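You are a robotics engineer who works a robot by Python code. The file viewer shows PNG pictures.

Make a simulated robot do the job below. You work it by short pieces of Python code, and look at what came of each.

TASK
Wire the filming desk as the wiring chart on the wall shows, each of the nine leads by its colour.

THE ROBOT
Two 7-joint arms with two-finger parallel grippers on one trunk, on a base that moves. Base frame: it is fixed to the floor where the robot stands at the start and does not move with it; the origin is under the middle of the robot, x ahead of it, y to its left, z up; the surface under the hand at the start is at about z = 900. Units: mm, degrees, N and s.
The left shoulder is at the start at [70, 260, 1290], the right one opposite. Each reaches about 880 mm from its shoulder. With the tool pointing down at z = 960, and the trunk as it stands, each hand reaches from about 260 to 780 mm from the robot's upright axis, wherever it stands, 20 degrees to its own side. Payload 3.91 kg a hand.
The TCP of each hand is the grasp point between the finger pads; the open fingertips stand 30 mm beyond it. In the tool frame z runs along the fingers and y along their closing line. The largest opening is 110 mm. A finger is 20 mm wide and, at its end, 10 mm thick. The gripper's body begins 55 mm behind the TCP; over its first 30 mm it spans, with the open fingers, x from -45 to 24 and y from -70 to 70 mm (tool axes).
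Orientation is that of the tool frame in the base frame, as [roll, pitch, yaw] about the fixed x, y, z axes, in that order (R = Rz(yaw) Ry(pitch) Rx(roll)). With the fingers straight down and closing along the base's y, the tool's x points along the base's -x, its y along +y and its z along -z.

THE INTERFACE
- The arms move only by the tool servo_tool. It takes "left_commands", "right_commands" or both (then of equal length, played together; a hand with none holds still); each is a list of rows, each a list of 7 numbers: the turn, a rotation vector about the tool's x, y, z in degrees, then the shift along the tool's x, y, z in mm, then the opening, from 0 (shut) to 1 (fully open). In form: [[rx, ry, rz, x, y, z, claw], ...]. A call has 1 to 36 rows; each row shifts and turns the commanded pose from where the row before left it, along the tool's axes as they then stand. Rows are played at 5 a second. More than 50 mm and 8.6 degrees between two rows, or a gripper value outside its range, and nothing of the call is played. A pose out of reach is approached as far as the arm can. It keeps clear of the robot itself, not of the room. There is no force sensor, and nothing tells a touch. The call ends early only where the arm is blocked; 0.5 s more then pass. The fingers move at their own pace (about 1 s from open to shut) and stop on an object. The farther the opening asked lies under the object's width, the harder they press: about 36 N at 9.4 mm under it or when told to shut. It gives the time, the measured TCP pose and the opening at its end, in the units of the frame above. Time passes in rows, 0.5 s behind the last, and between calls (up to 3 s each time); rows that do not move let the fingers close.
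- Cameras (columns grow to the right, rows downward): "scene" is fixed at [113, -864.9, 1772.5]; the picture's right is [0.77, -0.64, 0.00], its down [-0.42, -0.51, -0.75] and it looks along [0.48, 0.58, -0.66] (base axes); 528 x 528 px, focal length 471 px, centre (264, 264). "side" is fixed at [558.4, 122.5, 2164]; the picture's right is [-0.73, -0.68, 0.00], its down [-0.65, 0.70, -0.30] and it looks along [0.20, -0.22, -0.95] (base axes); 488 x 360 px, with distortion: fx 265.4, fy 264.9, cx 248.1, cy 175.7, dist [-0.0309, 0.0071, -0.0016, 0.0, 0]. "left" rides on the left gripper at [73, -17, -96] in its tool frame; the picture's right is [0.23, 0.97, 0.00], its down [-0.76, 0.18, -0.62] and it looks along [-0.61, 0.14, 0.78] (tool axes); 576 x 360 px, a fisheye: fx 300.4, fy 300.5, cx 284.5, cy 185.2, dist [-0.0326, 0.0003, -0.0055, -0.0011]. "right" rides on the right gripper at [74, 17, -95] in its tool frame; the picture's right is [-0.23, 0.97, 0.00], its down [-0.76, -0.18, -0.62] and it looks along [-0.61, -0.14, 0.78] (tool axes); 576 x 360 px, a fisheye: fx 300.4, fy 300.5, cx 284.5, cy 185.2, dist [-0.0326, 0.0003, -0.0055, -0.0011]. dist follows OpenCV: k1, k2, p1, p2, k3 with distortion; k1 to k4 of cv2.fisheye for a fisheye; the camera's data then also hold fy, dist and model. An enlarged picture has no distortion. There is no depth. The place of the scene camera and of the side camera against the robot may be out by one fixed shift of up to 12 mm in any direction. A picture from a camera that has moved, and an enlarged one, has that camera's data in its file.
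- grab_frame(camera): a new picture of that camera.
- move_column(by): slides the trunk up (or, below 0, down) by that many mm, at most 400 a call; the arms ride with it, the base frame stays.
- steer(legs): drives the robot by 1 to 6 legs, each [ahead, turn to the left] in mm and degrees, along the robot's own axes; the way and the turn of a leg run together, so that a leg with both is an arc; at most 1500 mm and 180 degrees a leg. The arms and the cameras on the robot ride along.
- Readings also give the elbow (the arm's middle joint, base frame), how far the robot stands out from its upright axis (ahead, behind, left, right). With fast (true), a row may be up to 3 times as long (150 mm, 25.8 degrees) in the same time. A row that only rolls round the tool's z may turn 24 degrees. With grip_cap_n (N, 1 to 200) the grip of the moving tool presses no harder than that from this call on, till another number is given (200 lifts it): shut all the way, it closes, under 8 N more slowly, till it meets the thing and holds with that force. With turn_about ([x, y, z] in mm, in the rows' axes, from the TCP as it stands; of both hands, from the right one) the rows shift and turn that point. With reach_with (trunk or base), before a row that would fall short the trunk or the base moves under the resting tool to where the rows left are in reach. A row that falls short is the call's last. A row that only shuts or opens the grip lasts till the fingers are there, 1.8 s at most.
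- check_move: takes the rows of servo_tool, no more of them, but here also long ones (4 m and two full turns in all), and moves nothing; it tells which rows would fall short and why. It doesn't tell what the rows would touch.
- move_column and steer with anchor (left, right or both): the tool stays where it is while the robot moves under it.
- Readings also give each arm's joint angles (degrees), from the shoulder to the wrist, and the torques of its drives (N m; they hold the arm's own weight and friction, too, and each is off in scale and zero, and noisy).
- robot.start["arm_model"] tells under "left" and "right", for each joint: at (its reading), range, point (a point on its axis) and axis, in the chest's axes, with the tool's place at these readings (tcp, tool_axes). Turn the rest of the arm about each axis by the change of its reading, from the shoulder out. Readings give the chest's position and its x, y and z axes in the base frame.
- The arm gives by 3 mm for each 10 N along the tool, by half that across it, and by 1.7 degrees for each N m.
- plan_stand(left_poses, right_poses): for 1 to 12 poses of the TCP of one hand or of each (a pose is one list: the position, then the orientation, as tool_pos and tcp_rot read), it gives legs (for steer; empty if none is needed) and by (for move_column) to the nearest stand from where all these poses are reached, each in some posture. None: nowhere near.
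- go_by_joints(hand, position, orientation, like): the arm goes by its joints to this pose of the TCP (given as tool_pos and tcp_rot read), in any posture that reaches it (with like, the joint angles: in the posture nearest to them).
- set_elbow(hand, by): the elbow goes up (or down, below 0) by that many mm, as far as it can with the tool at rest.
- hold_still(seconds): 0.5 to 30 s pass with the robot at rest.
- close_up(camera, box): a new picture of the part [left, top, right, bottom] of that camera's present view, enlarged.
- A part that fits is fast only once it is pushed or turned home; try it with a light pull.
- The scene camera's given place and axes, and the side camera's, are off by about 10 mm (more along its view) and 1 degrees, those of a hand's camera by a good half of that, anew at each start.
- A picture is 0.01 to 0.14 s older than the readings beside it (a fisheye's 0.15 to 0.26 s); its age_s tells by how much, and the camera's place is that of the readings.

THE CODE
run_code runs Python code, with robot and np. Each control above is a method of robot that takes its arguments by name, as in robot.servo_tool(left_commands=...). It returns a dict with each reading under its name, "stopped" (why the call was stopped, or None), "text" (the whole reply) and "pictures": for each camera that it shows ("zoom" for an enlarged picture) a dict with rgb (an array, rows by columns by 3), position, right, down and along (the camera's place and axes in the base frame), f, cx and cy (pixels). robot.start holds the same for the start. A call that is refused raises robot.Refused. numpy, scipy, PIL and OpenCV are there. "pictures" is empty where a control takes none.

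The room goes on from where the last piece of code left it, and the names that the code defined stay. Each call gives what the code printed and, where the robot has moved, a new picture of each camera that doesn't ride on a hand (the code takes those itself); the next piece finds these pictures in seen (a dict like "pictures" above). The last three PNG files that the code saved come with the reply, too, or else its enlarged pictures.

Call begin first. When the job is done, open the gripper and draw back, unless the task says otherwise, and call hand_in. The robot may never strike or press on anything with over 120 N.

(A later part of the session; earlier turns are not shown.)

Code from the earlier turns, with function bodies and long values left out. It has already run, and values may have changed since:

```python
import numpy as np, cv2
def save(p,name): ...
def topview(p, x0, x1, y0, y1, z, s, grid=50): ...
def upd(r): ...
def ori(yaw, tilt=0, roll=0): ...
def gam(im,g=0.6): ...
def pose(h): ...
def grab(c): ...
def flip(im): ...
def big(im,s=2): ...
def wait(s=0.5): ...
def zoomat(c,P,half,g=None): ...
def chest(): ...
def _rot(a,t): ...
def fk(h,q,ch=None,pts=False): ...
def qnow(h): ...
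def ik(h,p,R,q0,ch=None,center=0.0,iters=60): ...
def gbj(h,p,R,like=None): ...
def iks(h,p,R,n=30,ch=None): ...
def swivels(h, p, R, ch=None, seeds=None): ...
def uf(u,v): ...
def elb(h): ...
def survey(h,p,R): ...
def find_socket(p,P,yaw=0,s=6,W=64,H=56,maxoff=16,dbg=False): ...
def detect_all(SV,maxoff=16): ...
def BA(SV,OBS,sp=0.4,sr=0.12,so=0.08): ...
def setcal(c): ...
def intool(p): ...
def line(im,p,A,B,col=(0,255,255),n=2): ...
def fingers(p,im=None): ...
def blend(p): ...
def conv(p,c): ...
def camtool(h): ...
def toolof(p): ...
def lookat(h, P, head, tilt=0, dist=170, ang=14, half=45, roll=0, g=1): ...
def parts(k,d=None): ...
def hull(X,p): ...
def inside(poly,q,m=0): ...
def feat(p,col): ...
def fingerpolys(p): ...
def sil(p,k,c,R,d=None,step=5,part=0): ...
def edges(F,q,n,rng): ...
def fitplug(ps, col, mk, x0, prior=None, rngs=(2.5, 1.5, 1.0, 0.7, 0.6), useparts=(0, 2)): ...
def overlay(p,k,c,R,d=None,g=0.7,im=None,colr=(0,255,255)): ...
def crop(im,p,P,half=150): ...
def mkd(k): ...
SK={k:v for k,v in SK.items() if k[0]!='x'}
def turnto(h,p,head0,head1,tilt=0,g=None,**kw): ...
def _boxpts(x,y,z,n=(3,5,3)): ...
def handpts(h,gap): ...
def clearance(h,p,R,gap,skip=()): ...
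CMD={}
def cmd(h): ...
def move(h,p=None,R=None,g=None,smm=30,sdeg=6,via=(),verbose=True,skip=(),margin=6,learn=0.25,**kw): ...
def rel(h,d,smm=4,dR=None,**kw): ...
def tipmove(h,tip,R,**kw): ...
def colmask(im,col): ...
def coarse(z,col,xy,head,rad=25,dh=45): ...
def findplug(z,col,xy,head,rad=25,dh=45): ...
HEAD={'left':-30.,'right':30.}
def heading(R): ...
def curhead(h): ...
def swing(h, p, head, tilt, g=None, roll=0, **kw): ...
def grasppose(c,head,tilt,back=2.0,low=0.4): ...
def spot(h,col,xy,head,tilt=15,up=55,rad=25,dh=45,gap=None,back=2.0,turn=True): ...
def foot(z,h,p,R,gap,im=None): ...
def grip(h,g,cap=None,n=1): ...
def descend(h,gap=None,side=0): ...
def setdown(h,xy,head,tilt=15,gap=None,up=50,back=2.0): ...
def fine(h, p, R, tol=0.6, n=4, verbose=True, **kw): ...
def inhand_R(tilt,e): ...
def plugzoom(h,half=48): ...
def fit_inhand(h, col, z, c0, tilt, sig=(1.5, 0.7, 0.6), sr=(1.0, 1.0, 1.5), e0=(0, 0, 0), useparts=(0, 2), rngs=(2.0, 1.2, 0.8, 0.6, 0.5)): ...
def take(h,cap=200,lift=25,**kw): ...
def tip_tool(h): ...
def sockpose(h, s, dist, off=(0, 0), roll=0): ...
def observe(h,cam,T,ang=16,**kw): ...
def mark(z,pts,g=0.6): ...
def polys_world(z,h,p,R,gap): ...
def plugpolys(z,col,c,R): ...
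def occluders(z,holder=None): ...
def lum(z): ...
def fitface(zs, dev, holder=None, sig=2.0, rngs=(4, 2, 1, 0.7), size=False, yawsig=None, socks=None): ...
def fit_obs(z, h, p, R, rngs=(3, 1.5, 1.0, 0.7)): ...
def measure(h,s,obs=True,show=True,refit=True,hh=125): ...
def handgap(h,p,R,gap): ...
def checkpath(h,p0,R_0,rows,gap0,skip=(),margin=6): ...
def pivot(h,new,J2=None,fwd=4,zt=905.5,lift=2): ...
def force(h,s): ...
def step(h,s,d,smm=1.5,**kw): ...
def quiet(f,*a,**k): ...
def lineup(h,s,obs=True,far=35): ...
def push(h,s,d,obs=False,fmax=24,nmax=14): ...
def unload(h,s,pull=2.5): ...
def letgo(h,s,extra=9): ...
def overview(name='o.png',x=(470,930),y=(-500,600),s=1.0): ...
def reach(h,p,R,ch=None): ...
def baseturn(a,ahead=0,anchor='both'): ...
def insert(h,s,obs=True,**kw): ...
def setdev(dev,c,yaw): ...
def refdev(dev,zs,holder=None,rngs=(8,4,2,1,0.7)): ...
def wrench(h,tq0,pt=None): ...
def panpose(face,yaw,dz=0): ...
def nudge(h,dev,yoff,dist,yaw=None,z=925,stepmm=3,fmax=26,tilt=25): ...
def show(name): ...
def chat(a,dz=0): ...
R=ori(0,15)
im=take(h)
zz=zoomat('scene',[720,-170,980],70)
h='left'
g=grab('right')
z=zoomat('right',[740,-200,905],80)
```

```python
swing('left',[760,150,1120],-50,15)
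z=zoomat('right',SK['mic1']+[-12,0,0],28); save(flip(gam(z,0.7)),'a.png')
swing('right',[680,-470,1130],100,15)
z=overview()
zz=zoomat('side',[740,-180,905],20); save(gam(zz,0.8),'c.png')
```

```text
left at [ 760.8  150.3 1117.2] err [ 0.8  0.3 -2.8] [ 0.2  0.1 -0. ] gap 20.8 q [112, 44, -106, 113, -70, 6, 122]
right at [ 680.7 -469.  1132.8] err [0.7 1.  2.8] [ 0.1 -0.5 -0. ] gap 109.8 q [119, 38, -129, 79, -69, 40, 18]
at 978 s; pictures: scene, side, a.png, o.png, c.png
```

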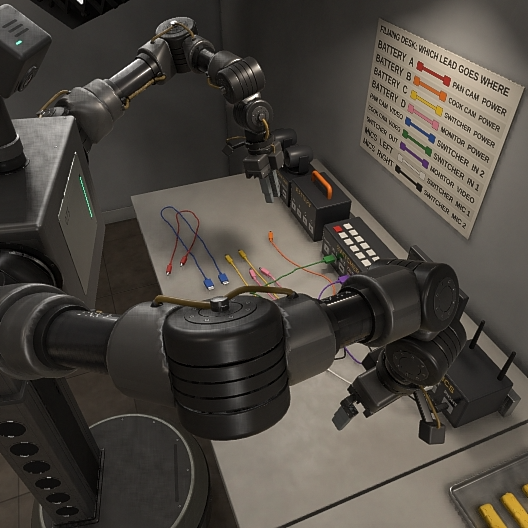

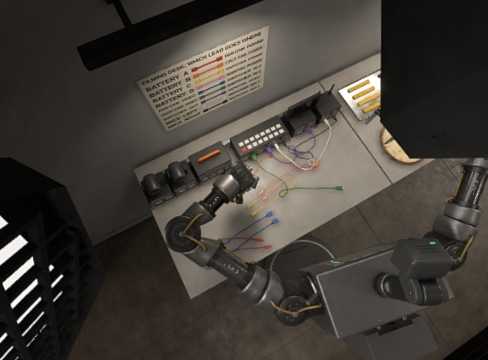

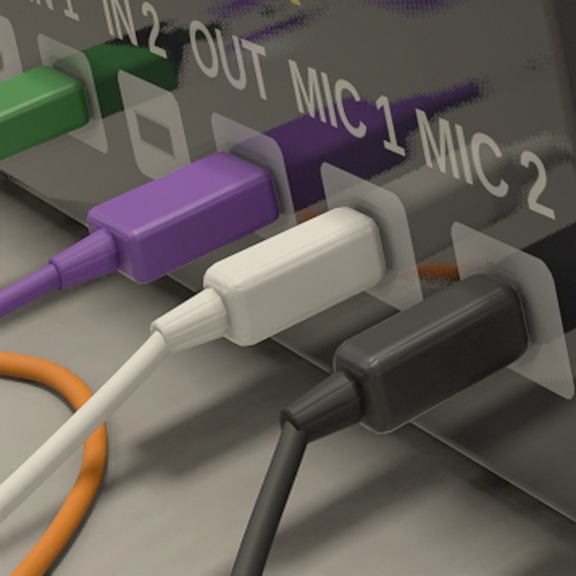

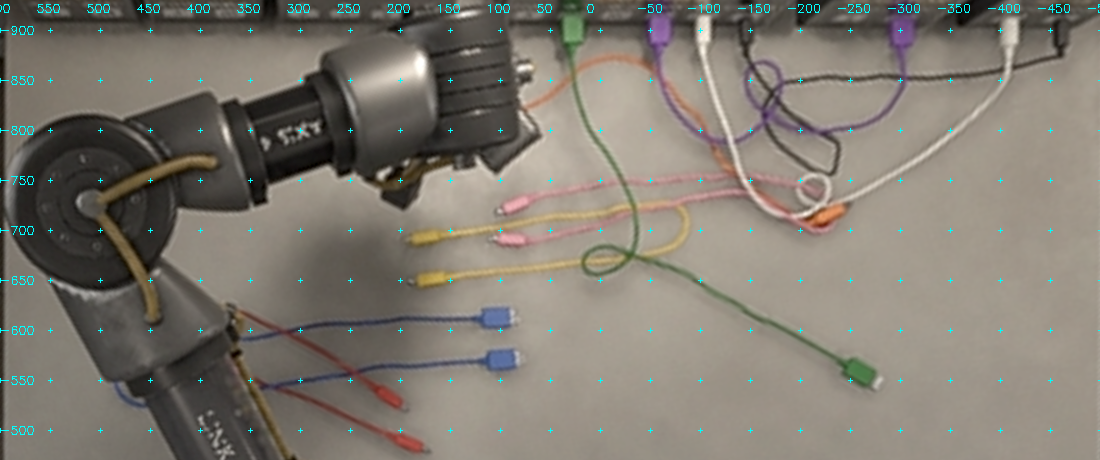

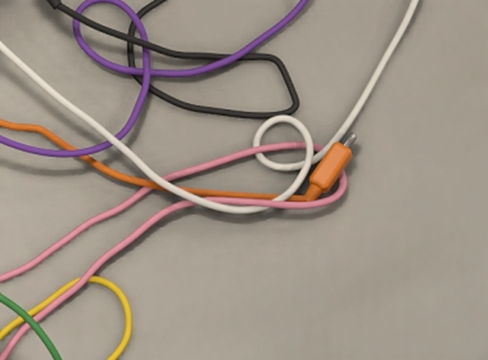

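```python
h='right'
swing(h,[735,-205,1030],60,5,g=0.3); wait()
zA=zoomat(h,[730,-190,910],110); save(flip(gam(zA,0.7)),'a.png')
swing(h,[720,-180,1030],150,5); wait()
zB=zoomat(h,[730,-190,910],110); save(flip(gam(zB,0.7)),'b.png')
save(np.hstack([gam(topview(zA,680,800,-260,-110,905,4,20),0.7),gam(topview(zB,680,800,-260,-110,905,4,20),0.7)]),'c.png')
print(zA['position'],zB['position'])
```

```text
right at [ 735.5 -206.1 1028.1] err [ 0.5 -1.1 -1.9] [-0.3  0.1  0.2] gap 33.1 q [101, 11, -112, 84, -67, 13, 92]
right at [ 721.2 -181.5 1030.7] err [ 1.2 -1.5  0.7] [0.2 0.3 0.1] gap 33.1 q [109, 2, -127, 83, -55, 28, 10]
[ 687.59 -261.12 1118.66] [ 777.4  -229.91 1119.99]
at 985 s; pictures: scene, side, a.png, b.png, c.png
```

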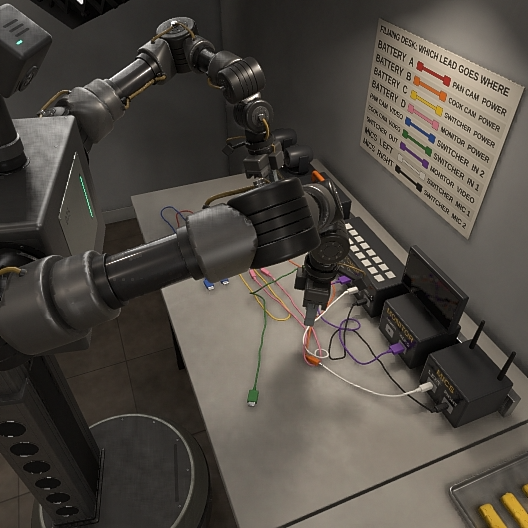

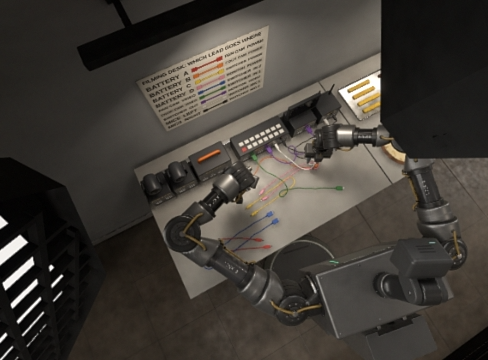

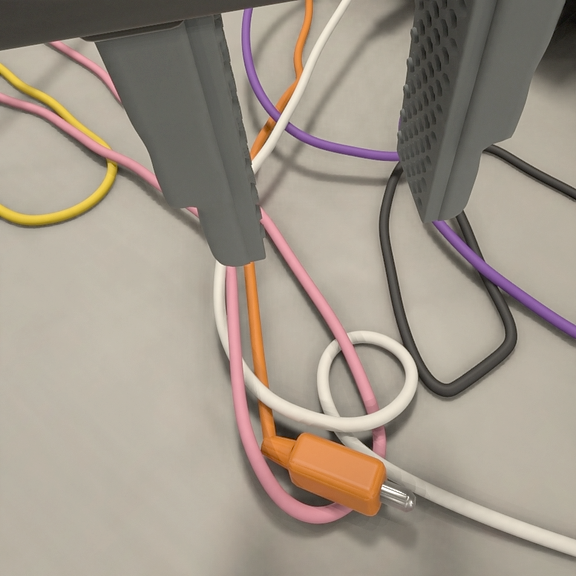

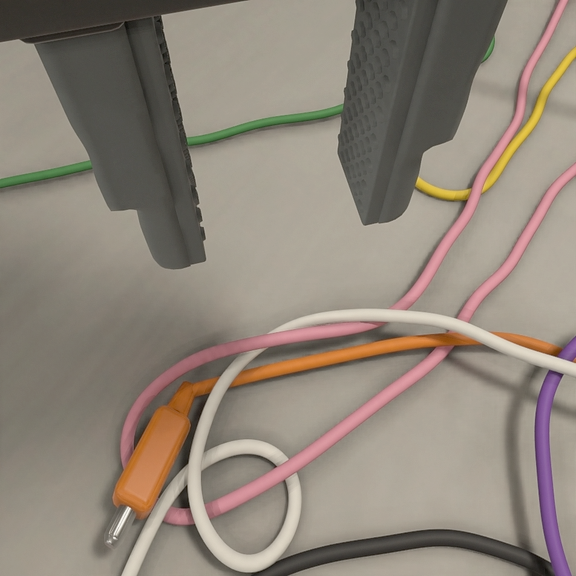

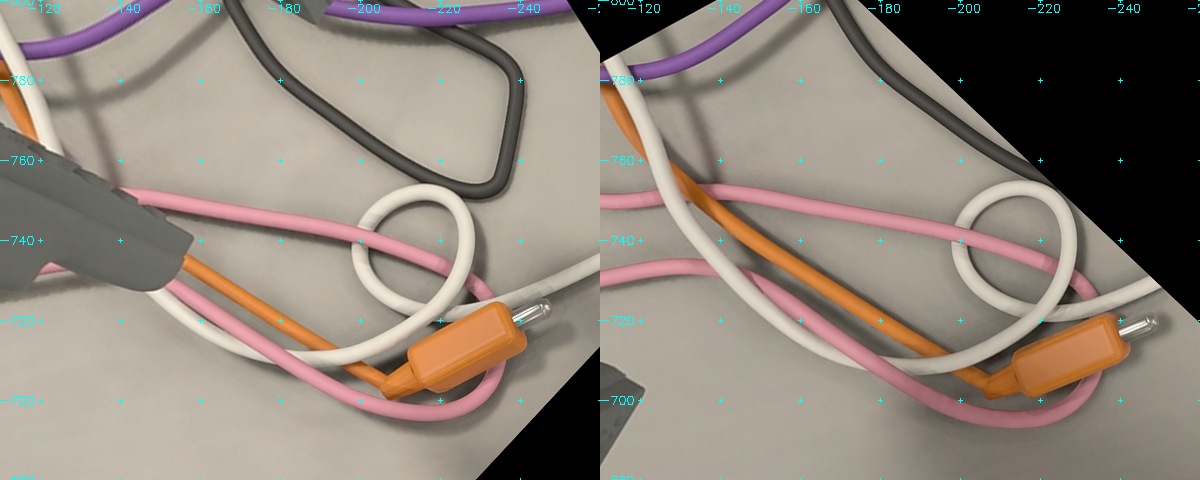

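```python
h='right'
swing('left',[770,120,1100],-200,15)
baseturn(11,anchor='right')
swing(h,[720.5,-167.5,975],56,0,g=19/110); wait()
z=zoomat(h,[720,-167,915],70); p=np.array([720.5,-167.5,942.5]); save(flip(foot(z,h,p,ori(56,0),19,gam(z,0.7).copy())),'a.png')
```

```text
left at [ 770.6  120.2 1099.4] err [ 0.6  0.2 -0.6] [-0.1  0.3 -0. ] gap 20.8 q [117, 17, -132, 85, -68, 41, -38]
base None [ 191.   -1. 1292.] heading -0.8 [array([-33., 107.,  -1.]), array([-0.,  1., -1.])] [ 603.  341. 1440.] [ 606. -361. 1409.] []
right at [ 721.9 -168.1  974.5] err [ 1.4 -0.6 -0.5] [ 0.1 -0.2 -0.2] gap 18.7 q [100, 18, -117, 96, -65, 6, 110]
at 995 s; pictures: scene, side, a.png
```

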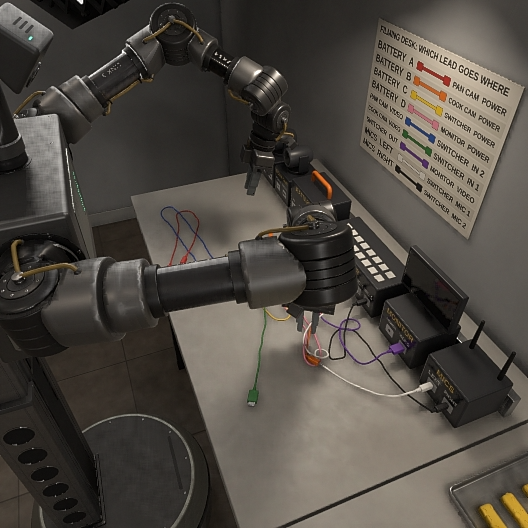

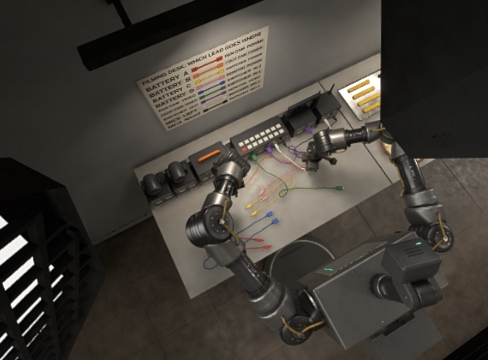

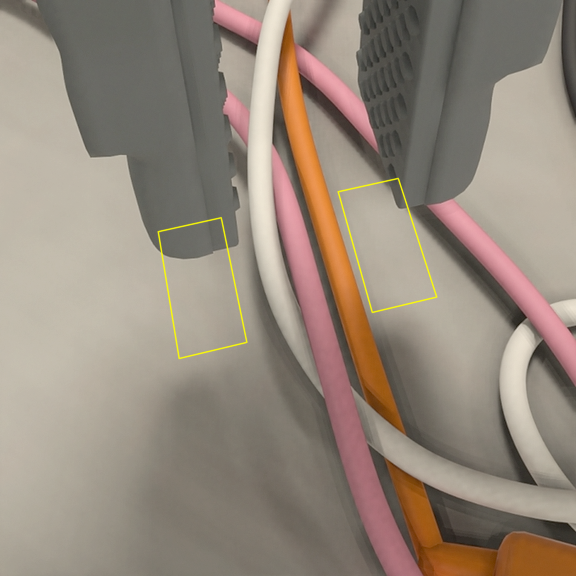

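```python
h='right'
move(h,[720,-167.5,942],smm=5); grip(h,0,cap=10,n=2)
rel(h,[0,0,18],smm=6); wait()
z=zoomat(h,[720,-175,920],90); save(flip(gam(z,0.7)),'a.png')
zz=zoomat('scene',[720,-180,915],25); save(gam(zz,0.8),'b.png')
```

```text
right at [ 720.3 -166.6  943.5] err [0.3 0.9 1.5] [-0.  -0.1  0. ] gap 18.7 q [96, 18, -118, 94, -63, 4, 109]
right gap 6.2 [ 719.2  -167.13  942.1 ]
right at [ 719.6 -168.6  960.8] err [-0.5 -1.3  0.4] [-0.1 -0.2  0. ] gap 6.2 q [99, 18, -119, 96, -63, 6, 110]
at 1005 s; pictures: scene, side, a.png, b.png
```

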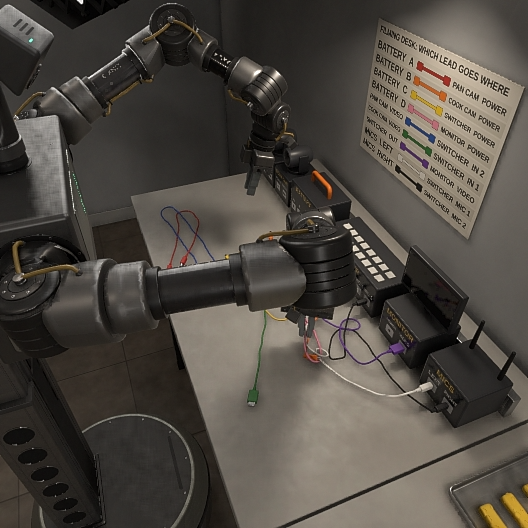

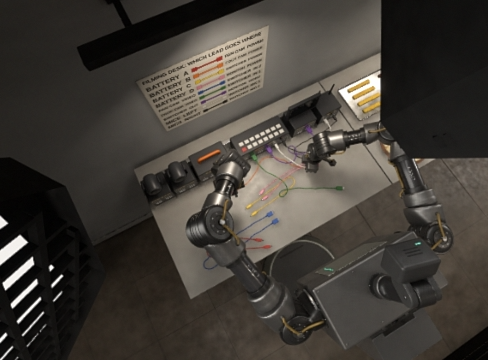

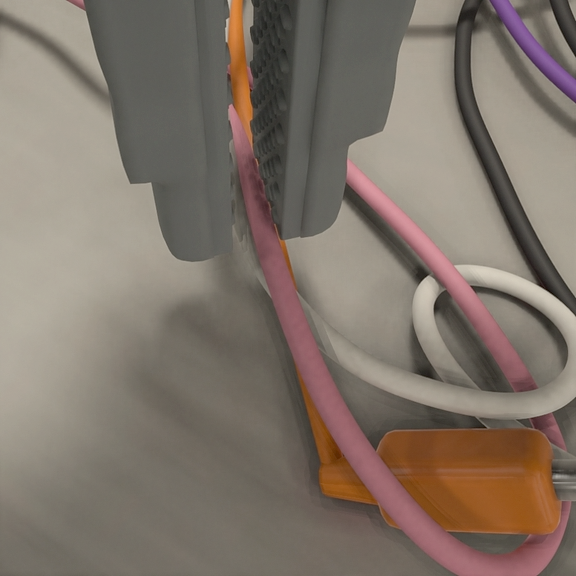

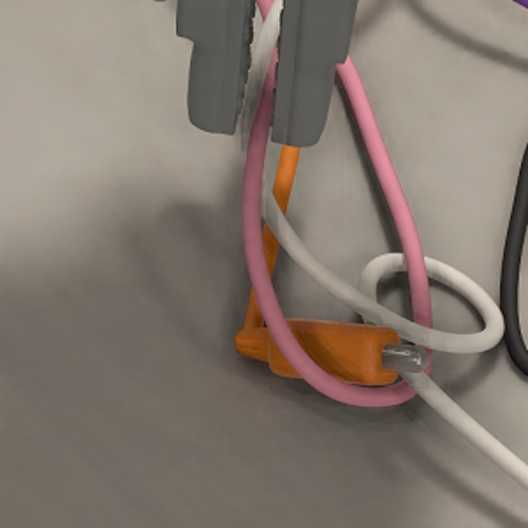

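```python
rel('right',[-5,-5,22],smm=6)
im=spot('left','orange',(800,222),-288,tilt=18); save(im,'a.png')
zz=zoomat('scene',[720,-180,915],25); save(gam(zz,0.8),'b.png')
```

```text
right at [ 716.1 -172.   982.9] err [1.1 0.6 0.4] [ 0.1 -0.2 -0.1] gap 6.3 q [101, 20, -117, 99, -65, 6, 112]
left at [801.  223.4 986.1] err [-0.1 -2.1 -0.9] [-0.1  0.2  0.1] gap 49.8 q [104, 10, -131, 80, -68, 9, -129]
orange coarse [   1.2  791.   223.  -289. ] fit [ 791.1   221.56 -290.63] 0.058 1.0
at 1015 s; pictures: scene, side, a.png, b.png
```

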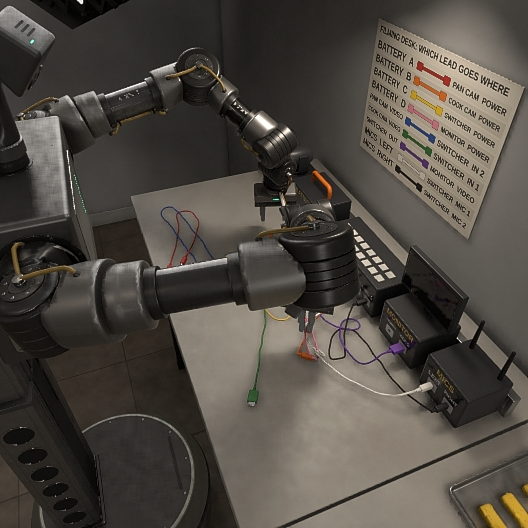

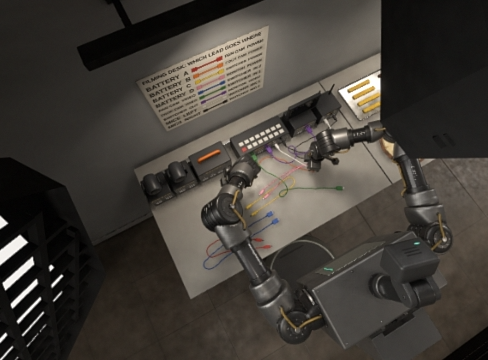

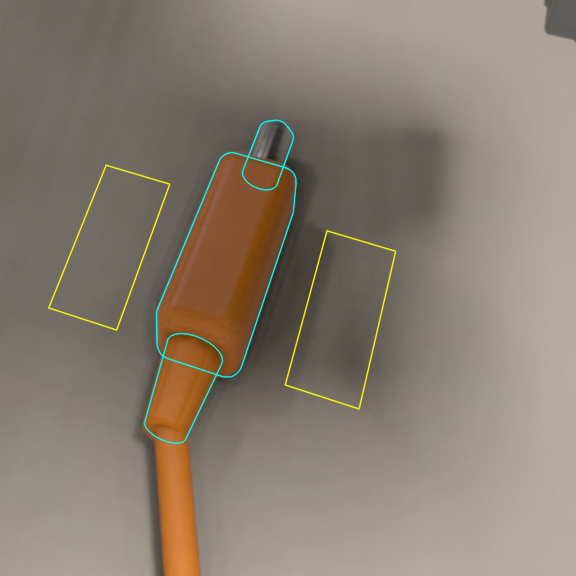

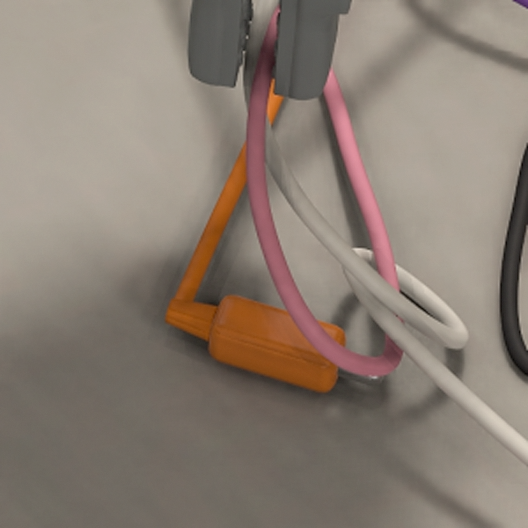

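```python
h='left'
im=take(h); save(im,'a.png')
swing(h,[800,300,1000],-280,18,smm=12)
swing(h,[800,370,1020],-275,18,smm=10); print(elb(h))
zz=zoomat('side',[760,-60,905],36); save(gam(zz,0.8),'b.png')
g=grab('right'); save(flip(gam(g,0.7)),'c.png')
```

```text
left gap 23.9 [800.25 223.79 987.3 ]
left at [786.8 210.2 933.5] err [-0.4 -0.8  1.5] [ 0.1 -0.3  0.2] gap 23.9 q [98, 10, -130, 81, -67, 2, -129]
left gap 11.7 [787.04 210.3  933.3 ]
left gap 10.7 [786.92 210.36 933.3 ]
left in hand [ 0.02  0.1   0.13 -0.21 -0.32  0.12] c [-2.21  0.1  30.07] 0.106 1.0
left in hand [ 0.01 -0.04  0.05 -0.29 -0.63  0.22] c [-2.24  0.06 30.02] 0.079 1.0
left at [801.6 299.9 999.4] err [ 1.6 -0.1 -0.6] [-0.1  0.1  0. ] gap 10.7 q [104, 19, -130, 80, -72, 8, -131]
left at [ 800.6  370.7 1019.7] err [ 0.6  0.7 -0.3] [-0.1 -0.1  0.1] gap 10.7 q [107, 26, -132, 79, -73, 9, -135]
[ 605.  400. 1370.]
at 1031 s; pictures: scene, side, a.png, b.png, c.png
```

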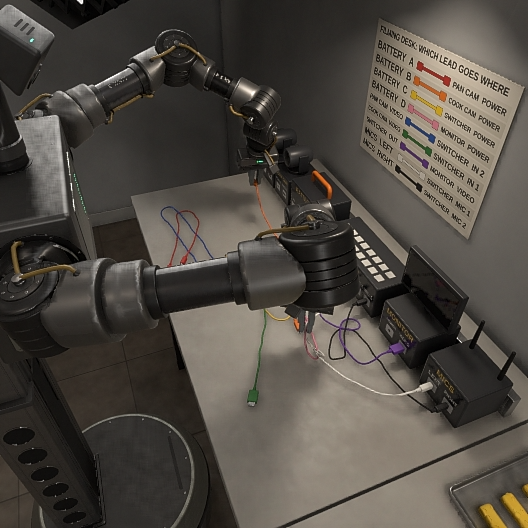

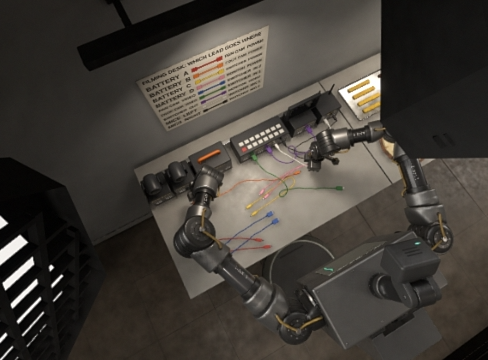

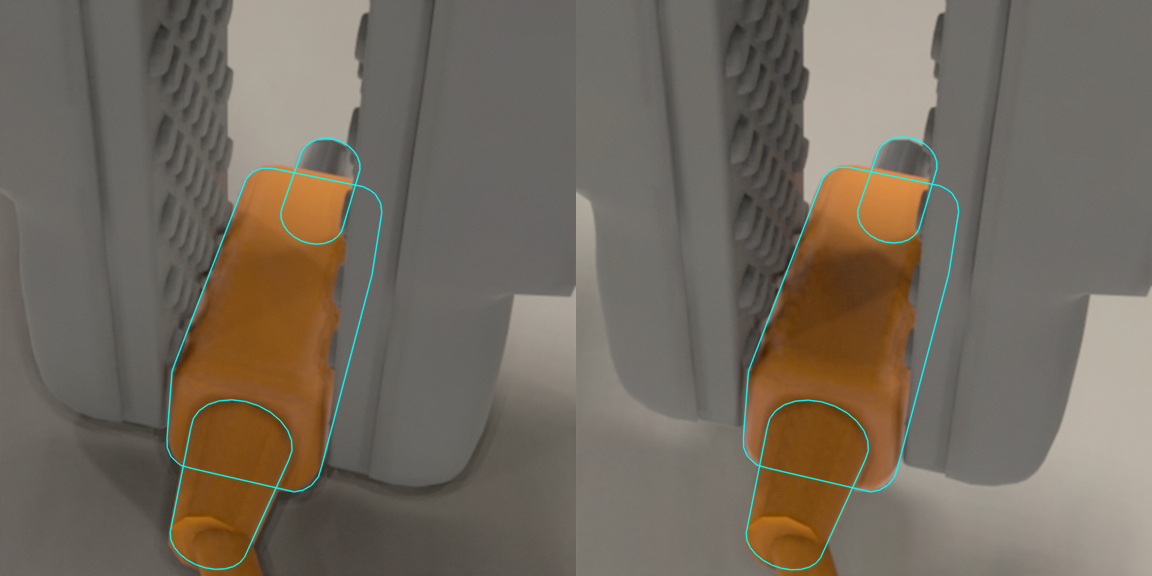

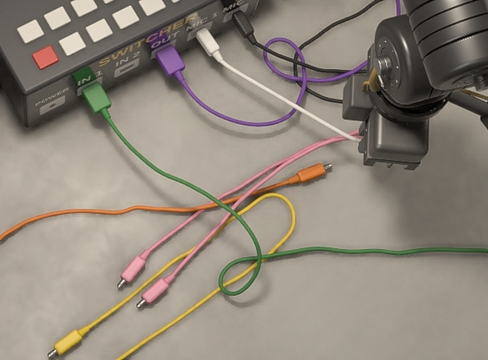

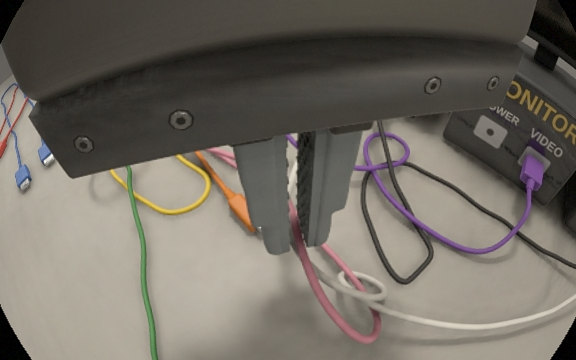

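```python
rel('right',[3,12,20],smm=6)
swing('left',[780,445,1010],-270,18,smm=8); print(elb('left'))
zz=zoomat('side',[750,-30,905],26); save(gam(zz,0.8),'b.png')
```

```text
right at [ 719.3 -162.9 1002.7] err [ 1.  -2.5  0.1] [-0.1 -0.1  0. ] gap 6.2 q [103, 18, -116, 98, -67, 9, 112]
left at [ 781.5  444.7 1010.5] err [ 1.5 -0.3  0.5] [-0.2  0.2 -0.4] gap 10.7 q [108, 34, -134, 79, -72, 8, -138]
[ 582.  450. 1368.]
at 1038 s; pictures: scene, side, b.png
```

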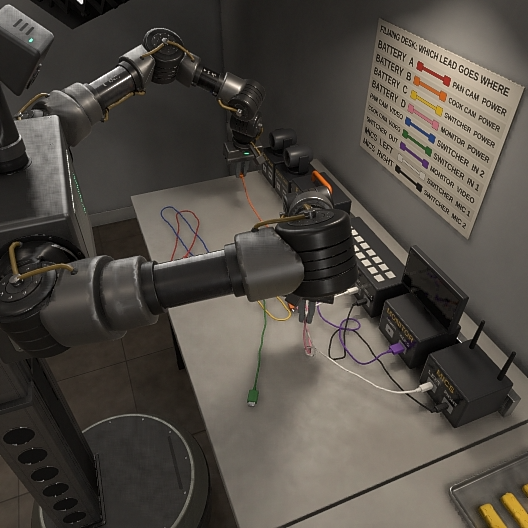

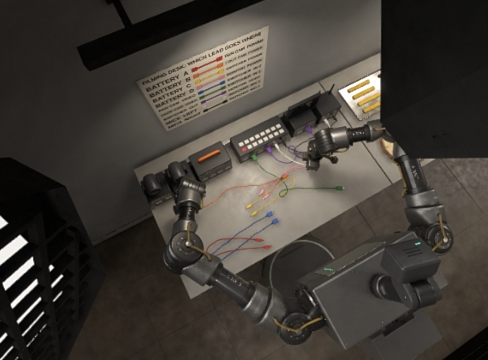

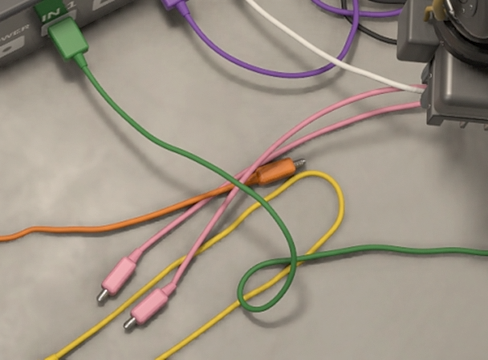

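```python
swing('left',[790,470,1130],-270,18,smm=8); print(elb('left'))
zz=zoomat('side',[750,0,905],26); save(gam(zz,0.8),'b.png')
```

```text
left at [ 790.7  469.5 1130.3] err [ 0.7 -0.5  0.3] [ 0.   0.1 -0.2] gap 10.7 q [120, 33, -138, 74, -79, 17, -147]
[ 559.  445. 1434.]
at 1044 s; pictures: scene, side, b.png
```

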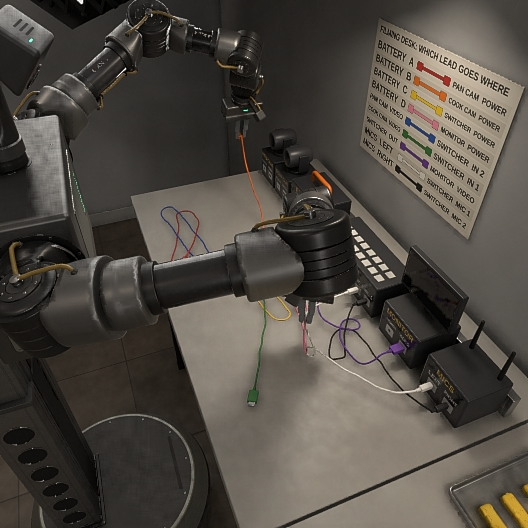

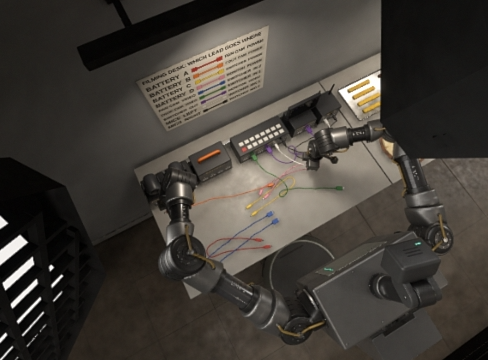

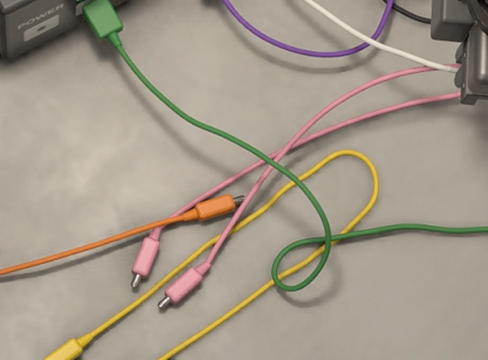

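```python
swing('left',[800,400,1280],-260,18,smm=12); print(elb('left'))
h='right'
move(h,[725,-168,945],smm=8); grip(h,20/110,cap=200); rel(h,[0,0,70],smm=12)
swing(h,[700,-330,1100],90,15)
z=overview()
```

```text
['left hand out of reach, approached as far as the arm can: row 11 (row 11: joint 3, 5 at its end (1 is at the shoulder); short by 12.0 mm and 1.0 degrees)', "left joints allow a turn about the tool's z of: [20.0, -310.0]"]
left at [ 798.6  419.5 1235.5] err [ -1.4  19.5 -44.5] [-0.2 -0.1 -3. ] gap 10.7 q [129, 20, -146, 65, -85, 35, -147]
Traceback (most recent call last):
  File "code158", line 1, in <module>
    swing('left',[800,400,1280],-260,18,smm=12); print(elb('left'))
    ~~~~~^^^^^^^^^^^^^^^^^^^^^^^^^^^^^^^^^^^^^^
RuntimeError: move fell short
at 1049 s; pictures: scene, side
```

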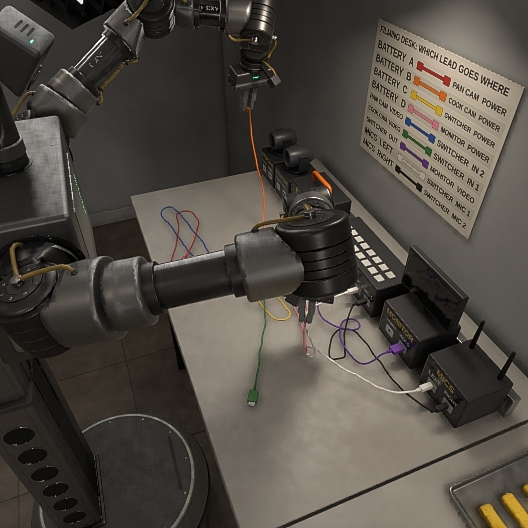

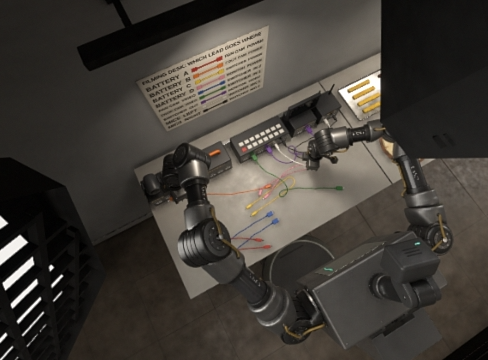

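```python
print(HEAD)
h='right'
move(h,[725,-168,945],smm=8); grip(h,20/110,cap=200); rel(h,[0,0,70],smm=12)
swing(h,[700,-330,1100],90,15)
z=overview()
zz=zoomat('side',[750,30,905],26); save(gam(zz,0.8),'b.png')
```

```text
{'left': np.float64(-263.03056955863576), 'right': 56}
right at [ 723.8 -167.3  944.7] err [-1.2  0.7 -0.3] [0. 0. 0.] gap 6.1 q [97, 17, -119, 94, -63, 5, 109]
right gap 20.4 [ 724.29 -167.22  944.3 ]
right at [ 723.5 -168.6 1015.4] err [-1.2 -0.8  0.5] [-0.1 -0.1  0. ] gap 20.4 q [105, 19, -116, 98, -67, 11, 111]
right at [ 698.5 -330.2 1098.9] err [-1.5 -0.2 -1.1] [0.3 0.  0.2] gap 20.4 q [117, 49, -119, 105, -65, 24, 56]
at 1057 s; pictures: scene, side, o.png, b.png
```

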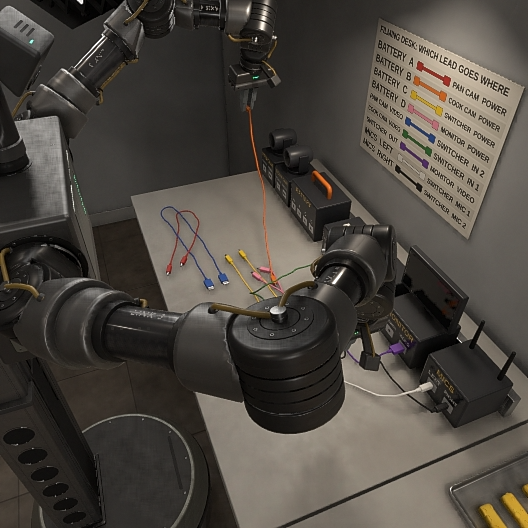

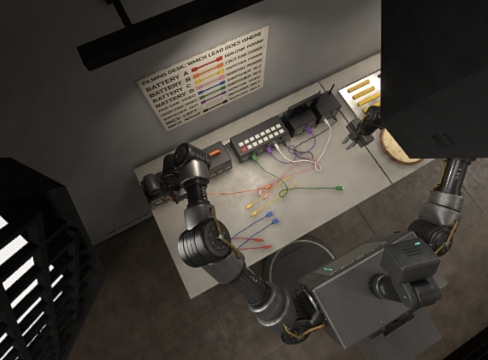

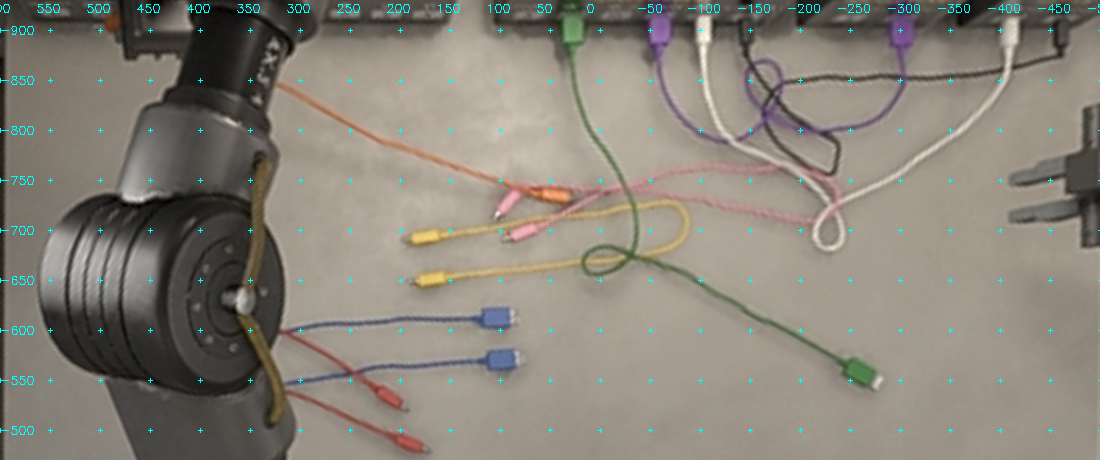

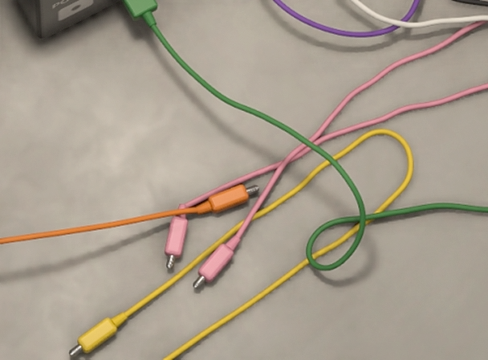

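```python
r=upd(robot.move_column(by=100)); CMD.clear(); print(pose('left')[0],elb('left'),chest()[0])
zz=zoomat('side',[750,70,905],26); save(gam(zz,0.8),'b.png')
```

```text
[ 799.14  419.02 1334.7 ] [ 561.  369. 1596.] [ 191.51   -0.04 1387.  ]
at 1059 s; pictures: scene, side, b.png
```

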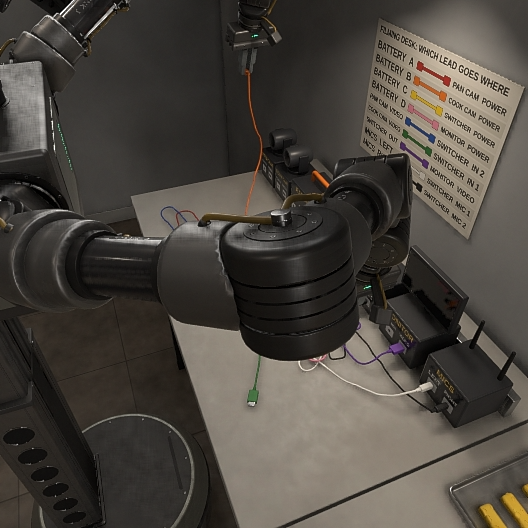

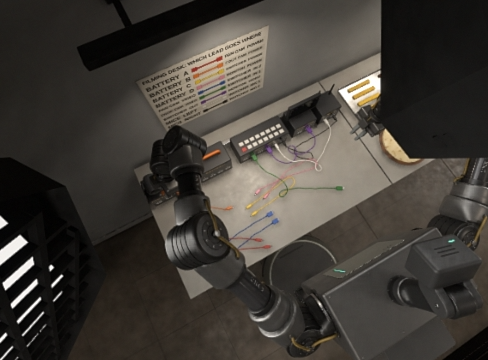

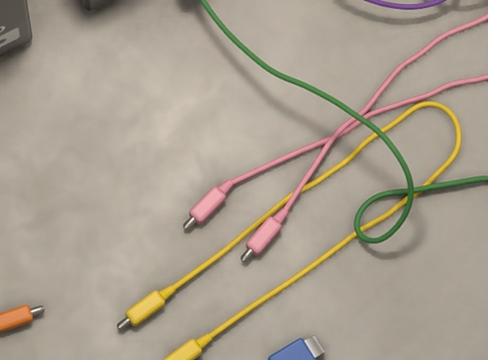

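```python
r=upd(robot.move_column(by=-100)); CMD.clear()
h='left'
swing(h,[780,390,1200],-200,18,smm=20); print(elb(h))
swing(h,[780,380,1160],-90,18,smm=20); print(elb(h))
swing(h,[790,400,1060],0,18,smm=20); print(elb(h))
z=overview()
c,C=chest()
p,R=sockpose(h,'cookP',0); print(clearance(h,p+[10,0,0],R,11)[:4]); print(reach(h,p,R))
```

```text
['left hand out of reach, approached as far as the arm can: row 1 (row 1: joint 3, 5 at its end (1 is at the shoulder); short by 2.0 mm and 4.0 degrees)', "left joints allow a turn about the tool's z of: [30.0, -310.0]"]
left at [ 795.3  415.5 1233.2] err [15.3 25.5 33.2] [  0.1  -0.7 -58.9] gap 10.7 q [129, 20, -146, 65, -85, 35, -142]
Traceback (most recent call last):
  File "code161", line 3, in <module>
    swing(h,[780,390,1200],-200,18,smm=20); print(elb(h))
    ~~~~~^^^^^^^^^^^^^^^^^^^^^^^^^^^^^^^^^
RuntimeError: move fell short
at 1063 s; pictures: scene, side
```

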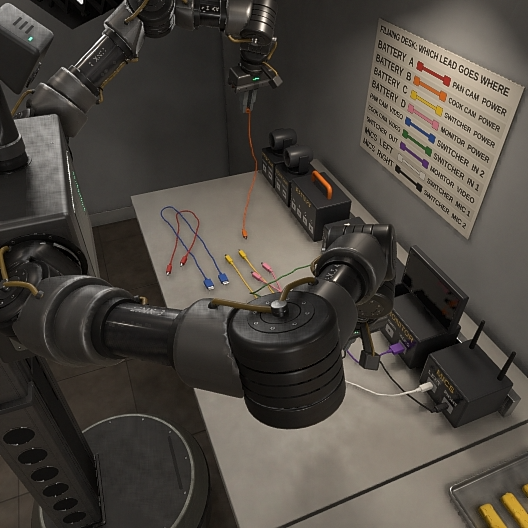

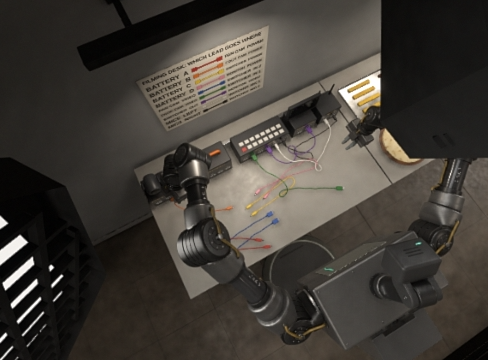

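```python
h='left'; print(HEAD)
rel(h,[-10,-15,-90],smm=15)
swing(h,[785,390,1130],-180,10,smm=20); print(elb(h))
swing(h,[780,380,1130],-90,15,smm=20); print(elb(h))
swing(h,[790,400,1060],0,18,smm=20); print(elb(h))
z=overview()
p,R=sockpose(h,'cookP',0); print(clearance(h,p+[10,0,0],R,11)[:4]); print(reach(h,p,R))
```

```text
{'left': np.float64(-258.88142796007077), 'right': 90}
left at [ 788.3  402.3 1139.7] err [ 3.   1.8 -3.5] [ 0.1  0.1 -0.1] gap 10.7 q [122, 25, -140, 77, -78, 25, -128]
left at [ 783.1  391.8 1128.3] err [-1.9  1.8 -1.7] [-0.1  0.1 -0.2] gap 10.7 q [119, 27, -140, 66, -78, 43, -61]
[ 586.  406. 1434.]
left at [ 778.2  381.2 1130.9] err [-1.8  1.2  0.9] [-0.1 -0.1 -0.2] gap 10.7 q [116, 44, -119, 77, -75, 33, 34]
[ 537.  499. 1400.]
left at [ 791.   400.4 1059.6] err [ 1.   0.4 -0.4] [ 0.1 -0.1 -0.1] gap 10.7 q [104, 52, -107, 95, -70, -5, 133]
[ 519.  535. 1339.]
[(np.float64(5.5289547293828605), 'finger', 'cook'), (np.float64(9.473965783040157), 'body', 'cookhead'), (np.float64(22.89318646717192), 'finger', 'pan'), (np.float64(28.81616143148038), 'body', 'panhead')]
[(-140, 7, 134), (-125, 22, 127), (-110, 26, 120), (-95, 19, 114), (-80, 12, 108), (-65, 6, 103), (-50, 1, 98)]
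at 1073 s; pictures: scene, side, o.png
```

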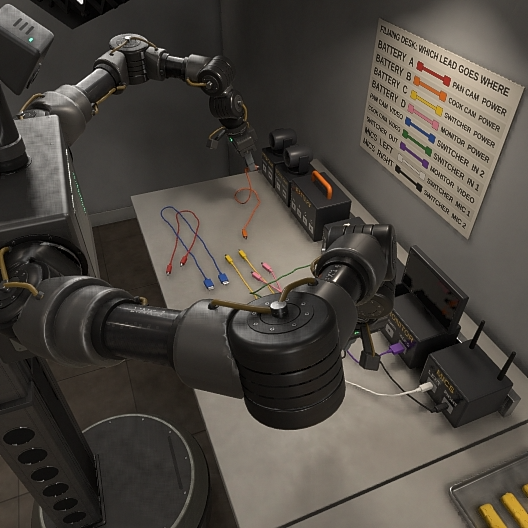

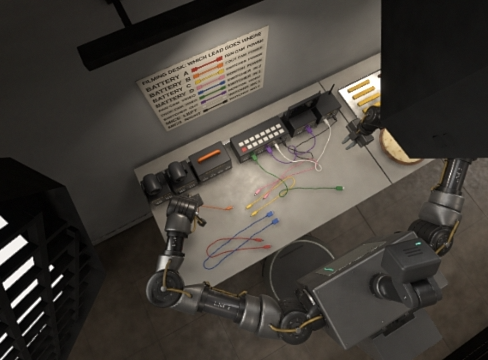

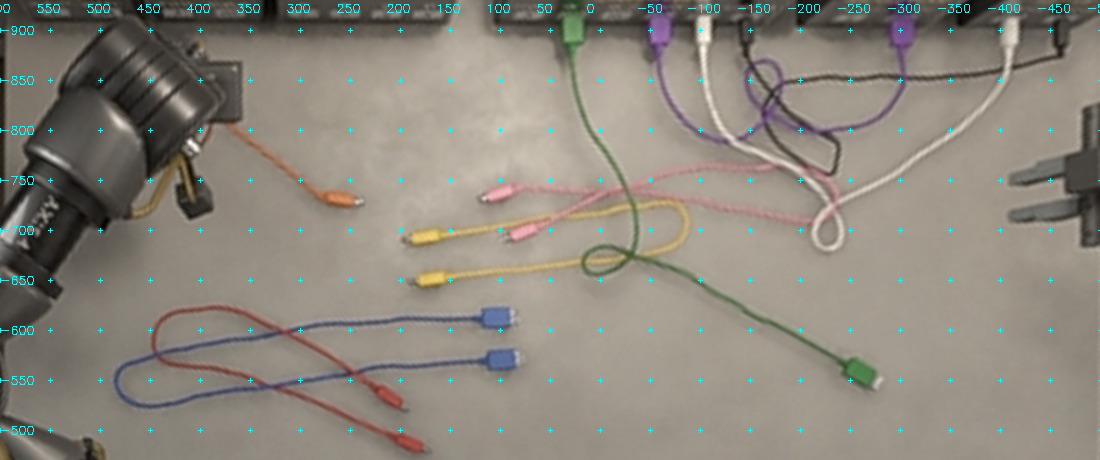

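```python
h='left'
swing(h,[810,410,1000],0,18,smm=20); print(elb(h))
baseturn(13,anchor='left')
observe('right',np.array([760,30,1090.]),SK['cookP'])
d=lineup(h,'cookP'); print(d,qnow(h),elb(h))
```

```text
left at [ 811.3  411.5 1000.4] err [1.3 1.5 0.4] [ 0.1 -0.1 -0.2] gap 10.7 q [98, 50, -110, 87, -62, -6, 128]
[ 531.  522. 1310.]
base None [ 191.   -0. 1285.] heading 12.2 [array([ 1., -0., -0.]), array([ 63., 122.,  -0.])] [ 514.  489. 1309.] [ 611. -452. 1396.] []
right gap 110.0 [ 760.83 -207.72 1100.  ]
right at [ 824.1  124.5 1071.5] err [ 0.1 -1.3 -1.4] [0.1 0.1 0.1] gap 110.0 q [92, 23, -101, 93, -34, -13, 104]
  elbow [ 689. -278. 1297.] head 64 tilt 48
left in hand [-0.01 -0.01 -0.   -0.32 -0.75  0.23] c [-2.23  0.05 30.02] 0.058 1.0
 own   [-7.68  1.46 -1.02] face [-0.49  0.44  0.16] 78 0.02 1.0
 watch [-8.73  1.97 -0.62] face [ 0.41 -0.09 -0.07] 144 0.04 plug [-1.16 -0.43  0.62] 147 0.06
 tip - hole [-8.78  1.44 -0.32]   plug angles [-0.07  0.32 -0.08]
  lined [-2.96 -1.74  1.11]
  lined [-3.09  0.72  0.04]
  lined [-1.9   0.48 -0.26]
  lined [-1.97  0.46 -0.21]
[-1.97  0.46 -0.21] [  89.5   16.7 -111.9   43.9  -57.3    9.8  111.6] [ 553.  424. 1273.]
at 1090 s; pictures: scene, side, m.png
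```

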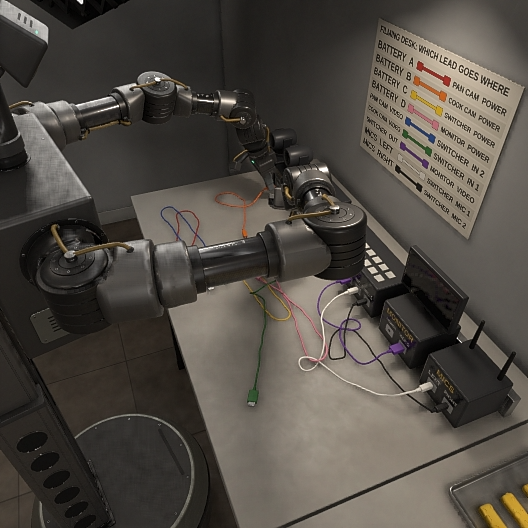

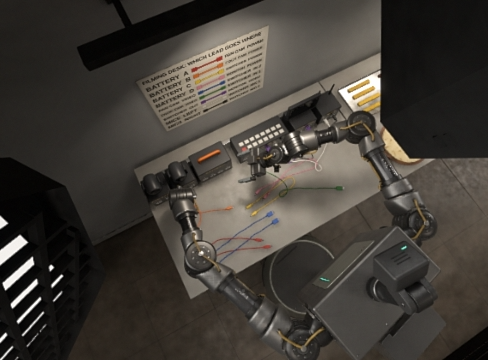

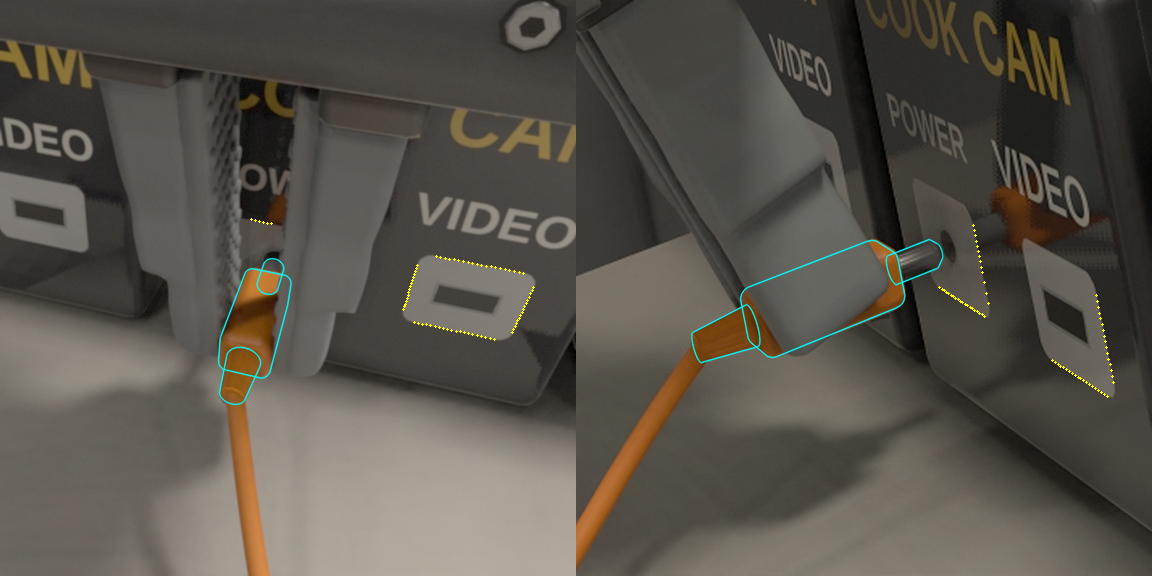

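```python
h='left'; s='cookP'
d,ok=push(h,s,d); print('seated' if ok else 'NOT seated')
d=measure(h,s,obs=True,refit=False)
```

```text
push [0.2  0.42 0.12] F [ 1.  -0.4 -1.3]
  push [2.07 0.37 0.14] F [ 3.7 -1.3 -0.4]
  push [3.51 0.41 0.12] F [ 6.  -1.5  1.3]
  push [4.87 0.38 0.03] F [ 9.8 -1.4  2.7]
  push [8.86 0.43 0.02] F [ 9.1 -1.3  2.8]
  push [8.88 0.44 0.03] F [11.5 -1.2  1.6]
  push [ 9.07  0.4  -0.12] F [19.   0.5  2. ]
seated
 own   [10.33  0.42 -0.97] face [-0.28  0.96  0.54] 76 0.02 1.0
 watch [ 8.94  1.09 -0.62] face [-0.7   0.12  0.23] 111 0.07 plug [-1.53 -0.37  0.76] 133 0.12
 tip - hole [ 8.91  0.37 -0.11]   plug angles [-0.09  1.61 -0.16]
at 1099 s; pictures: scene, side, m.png
```

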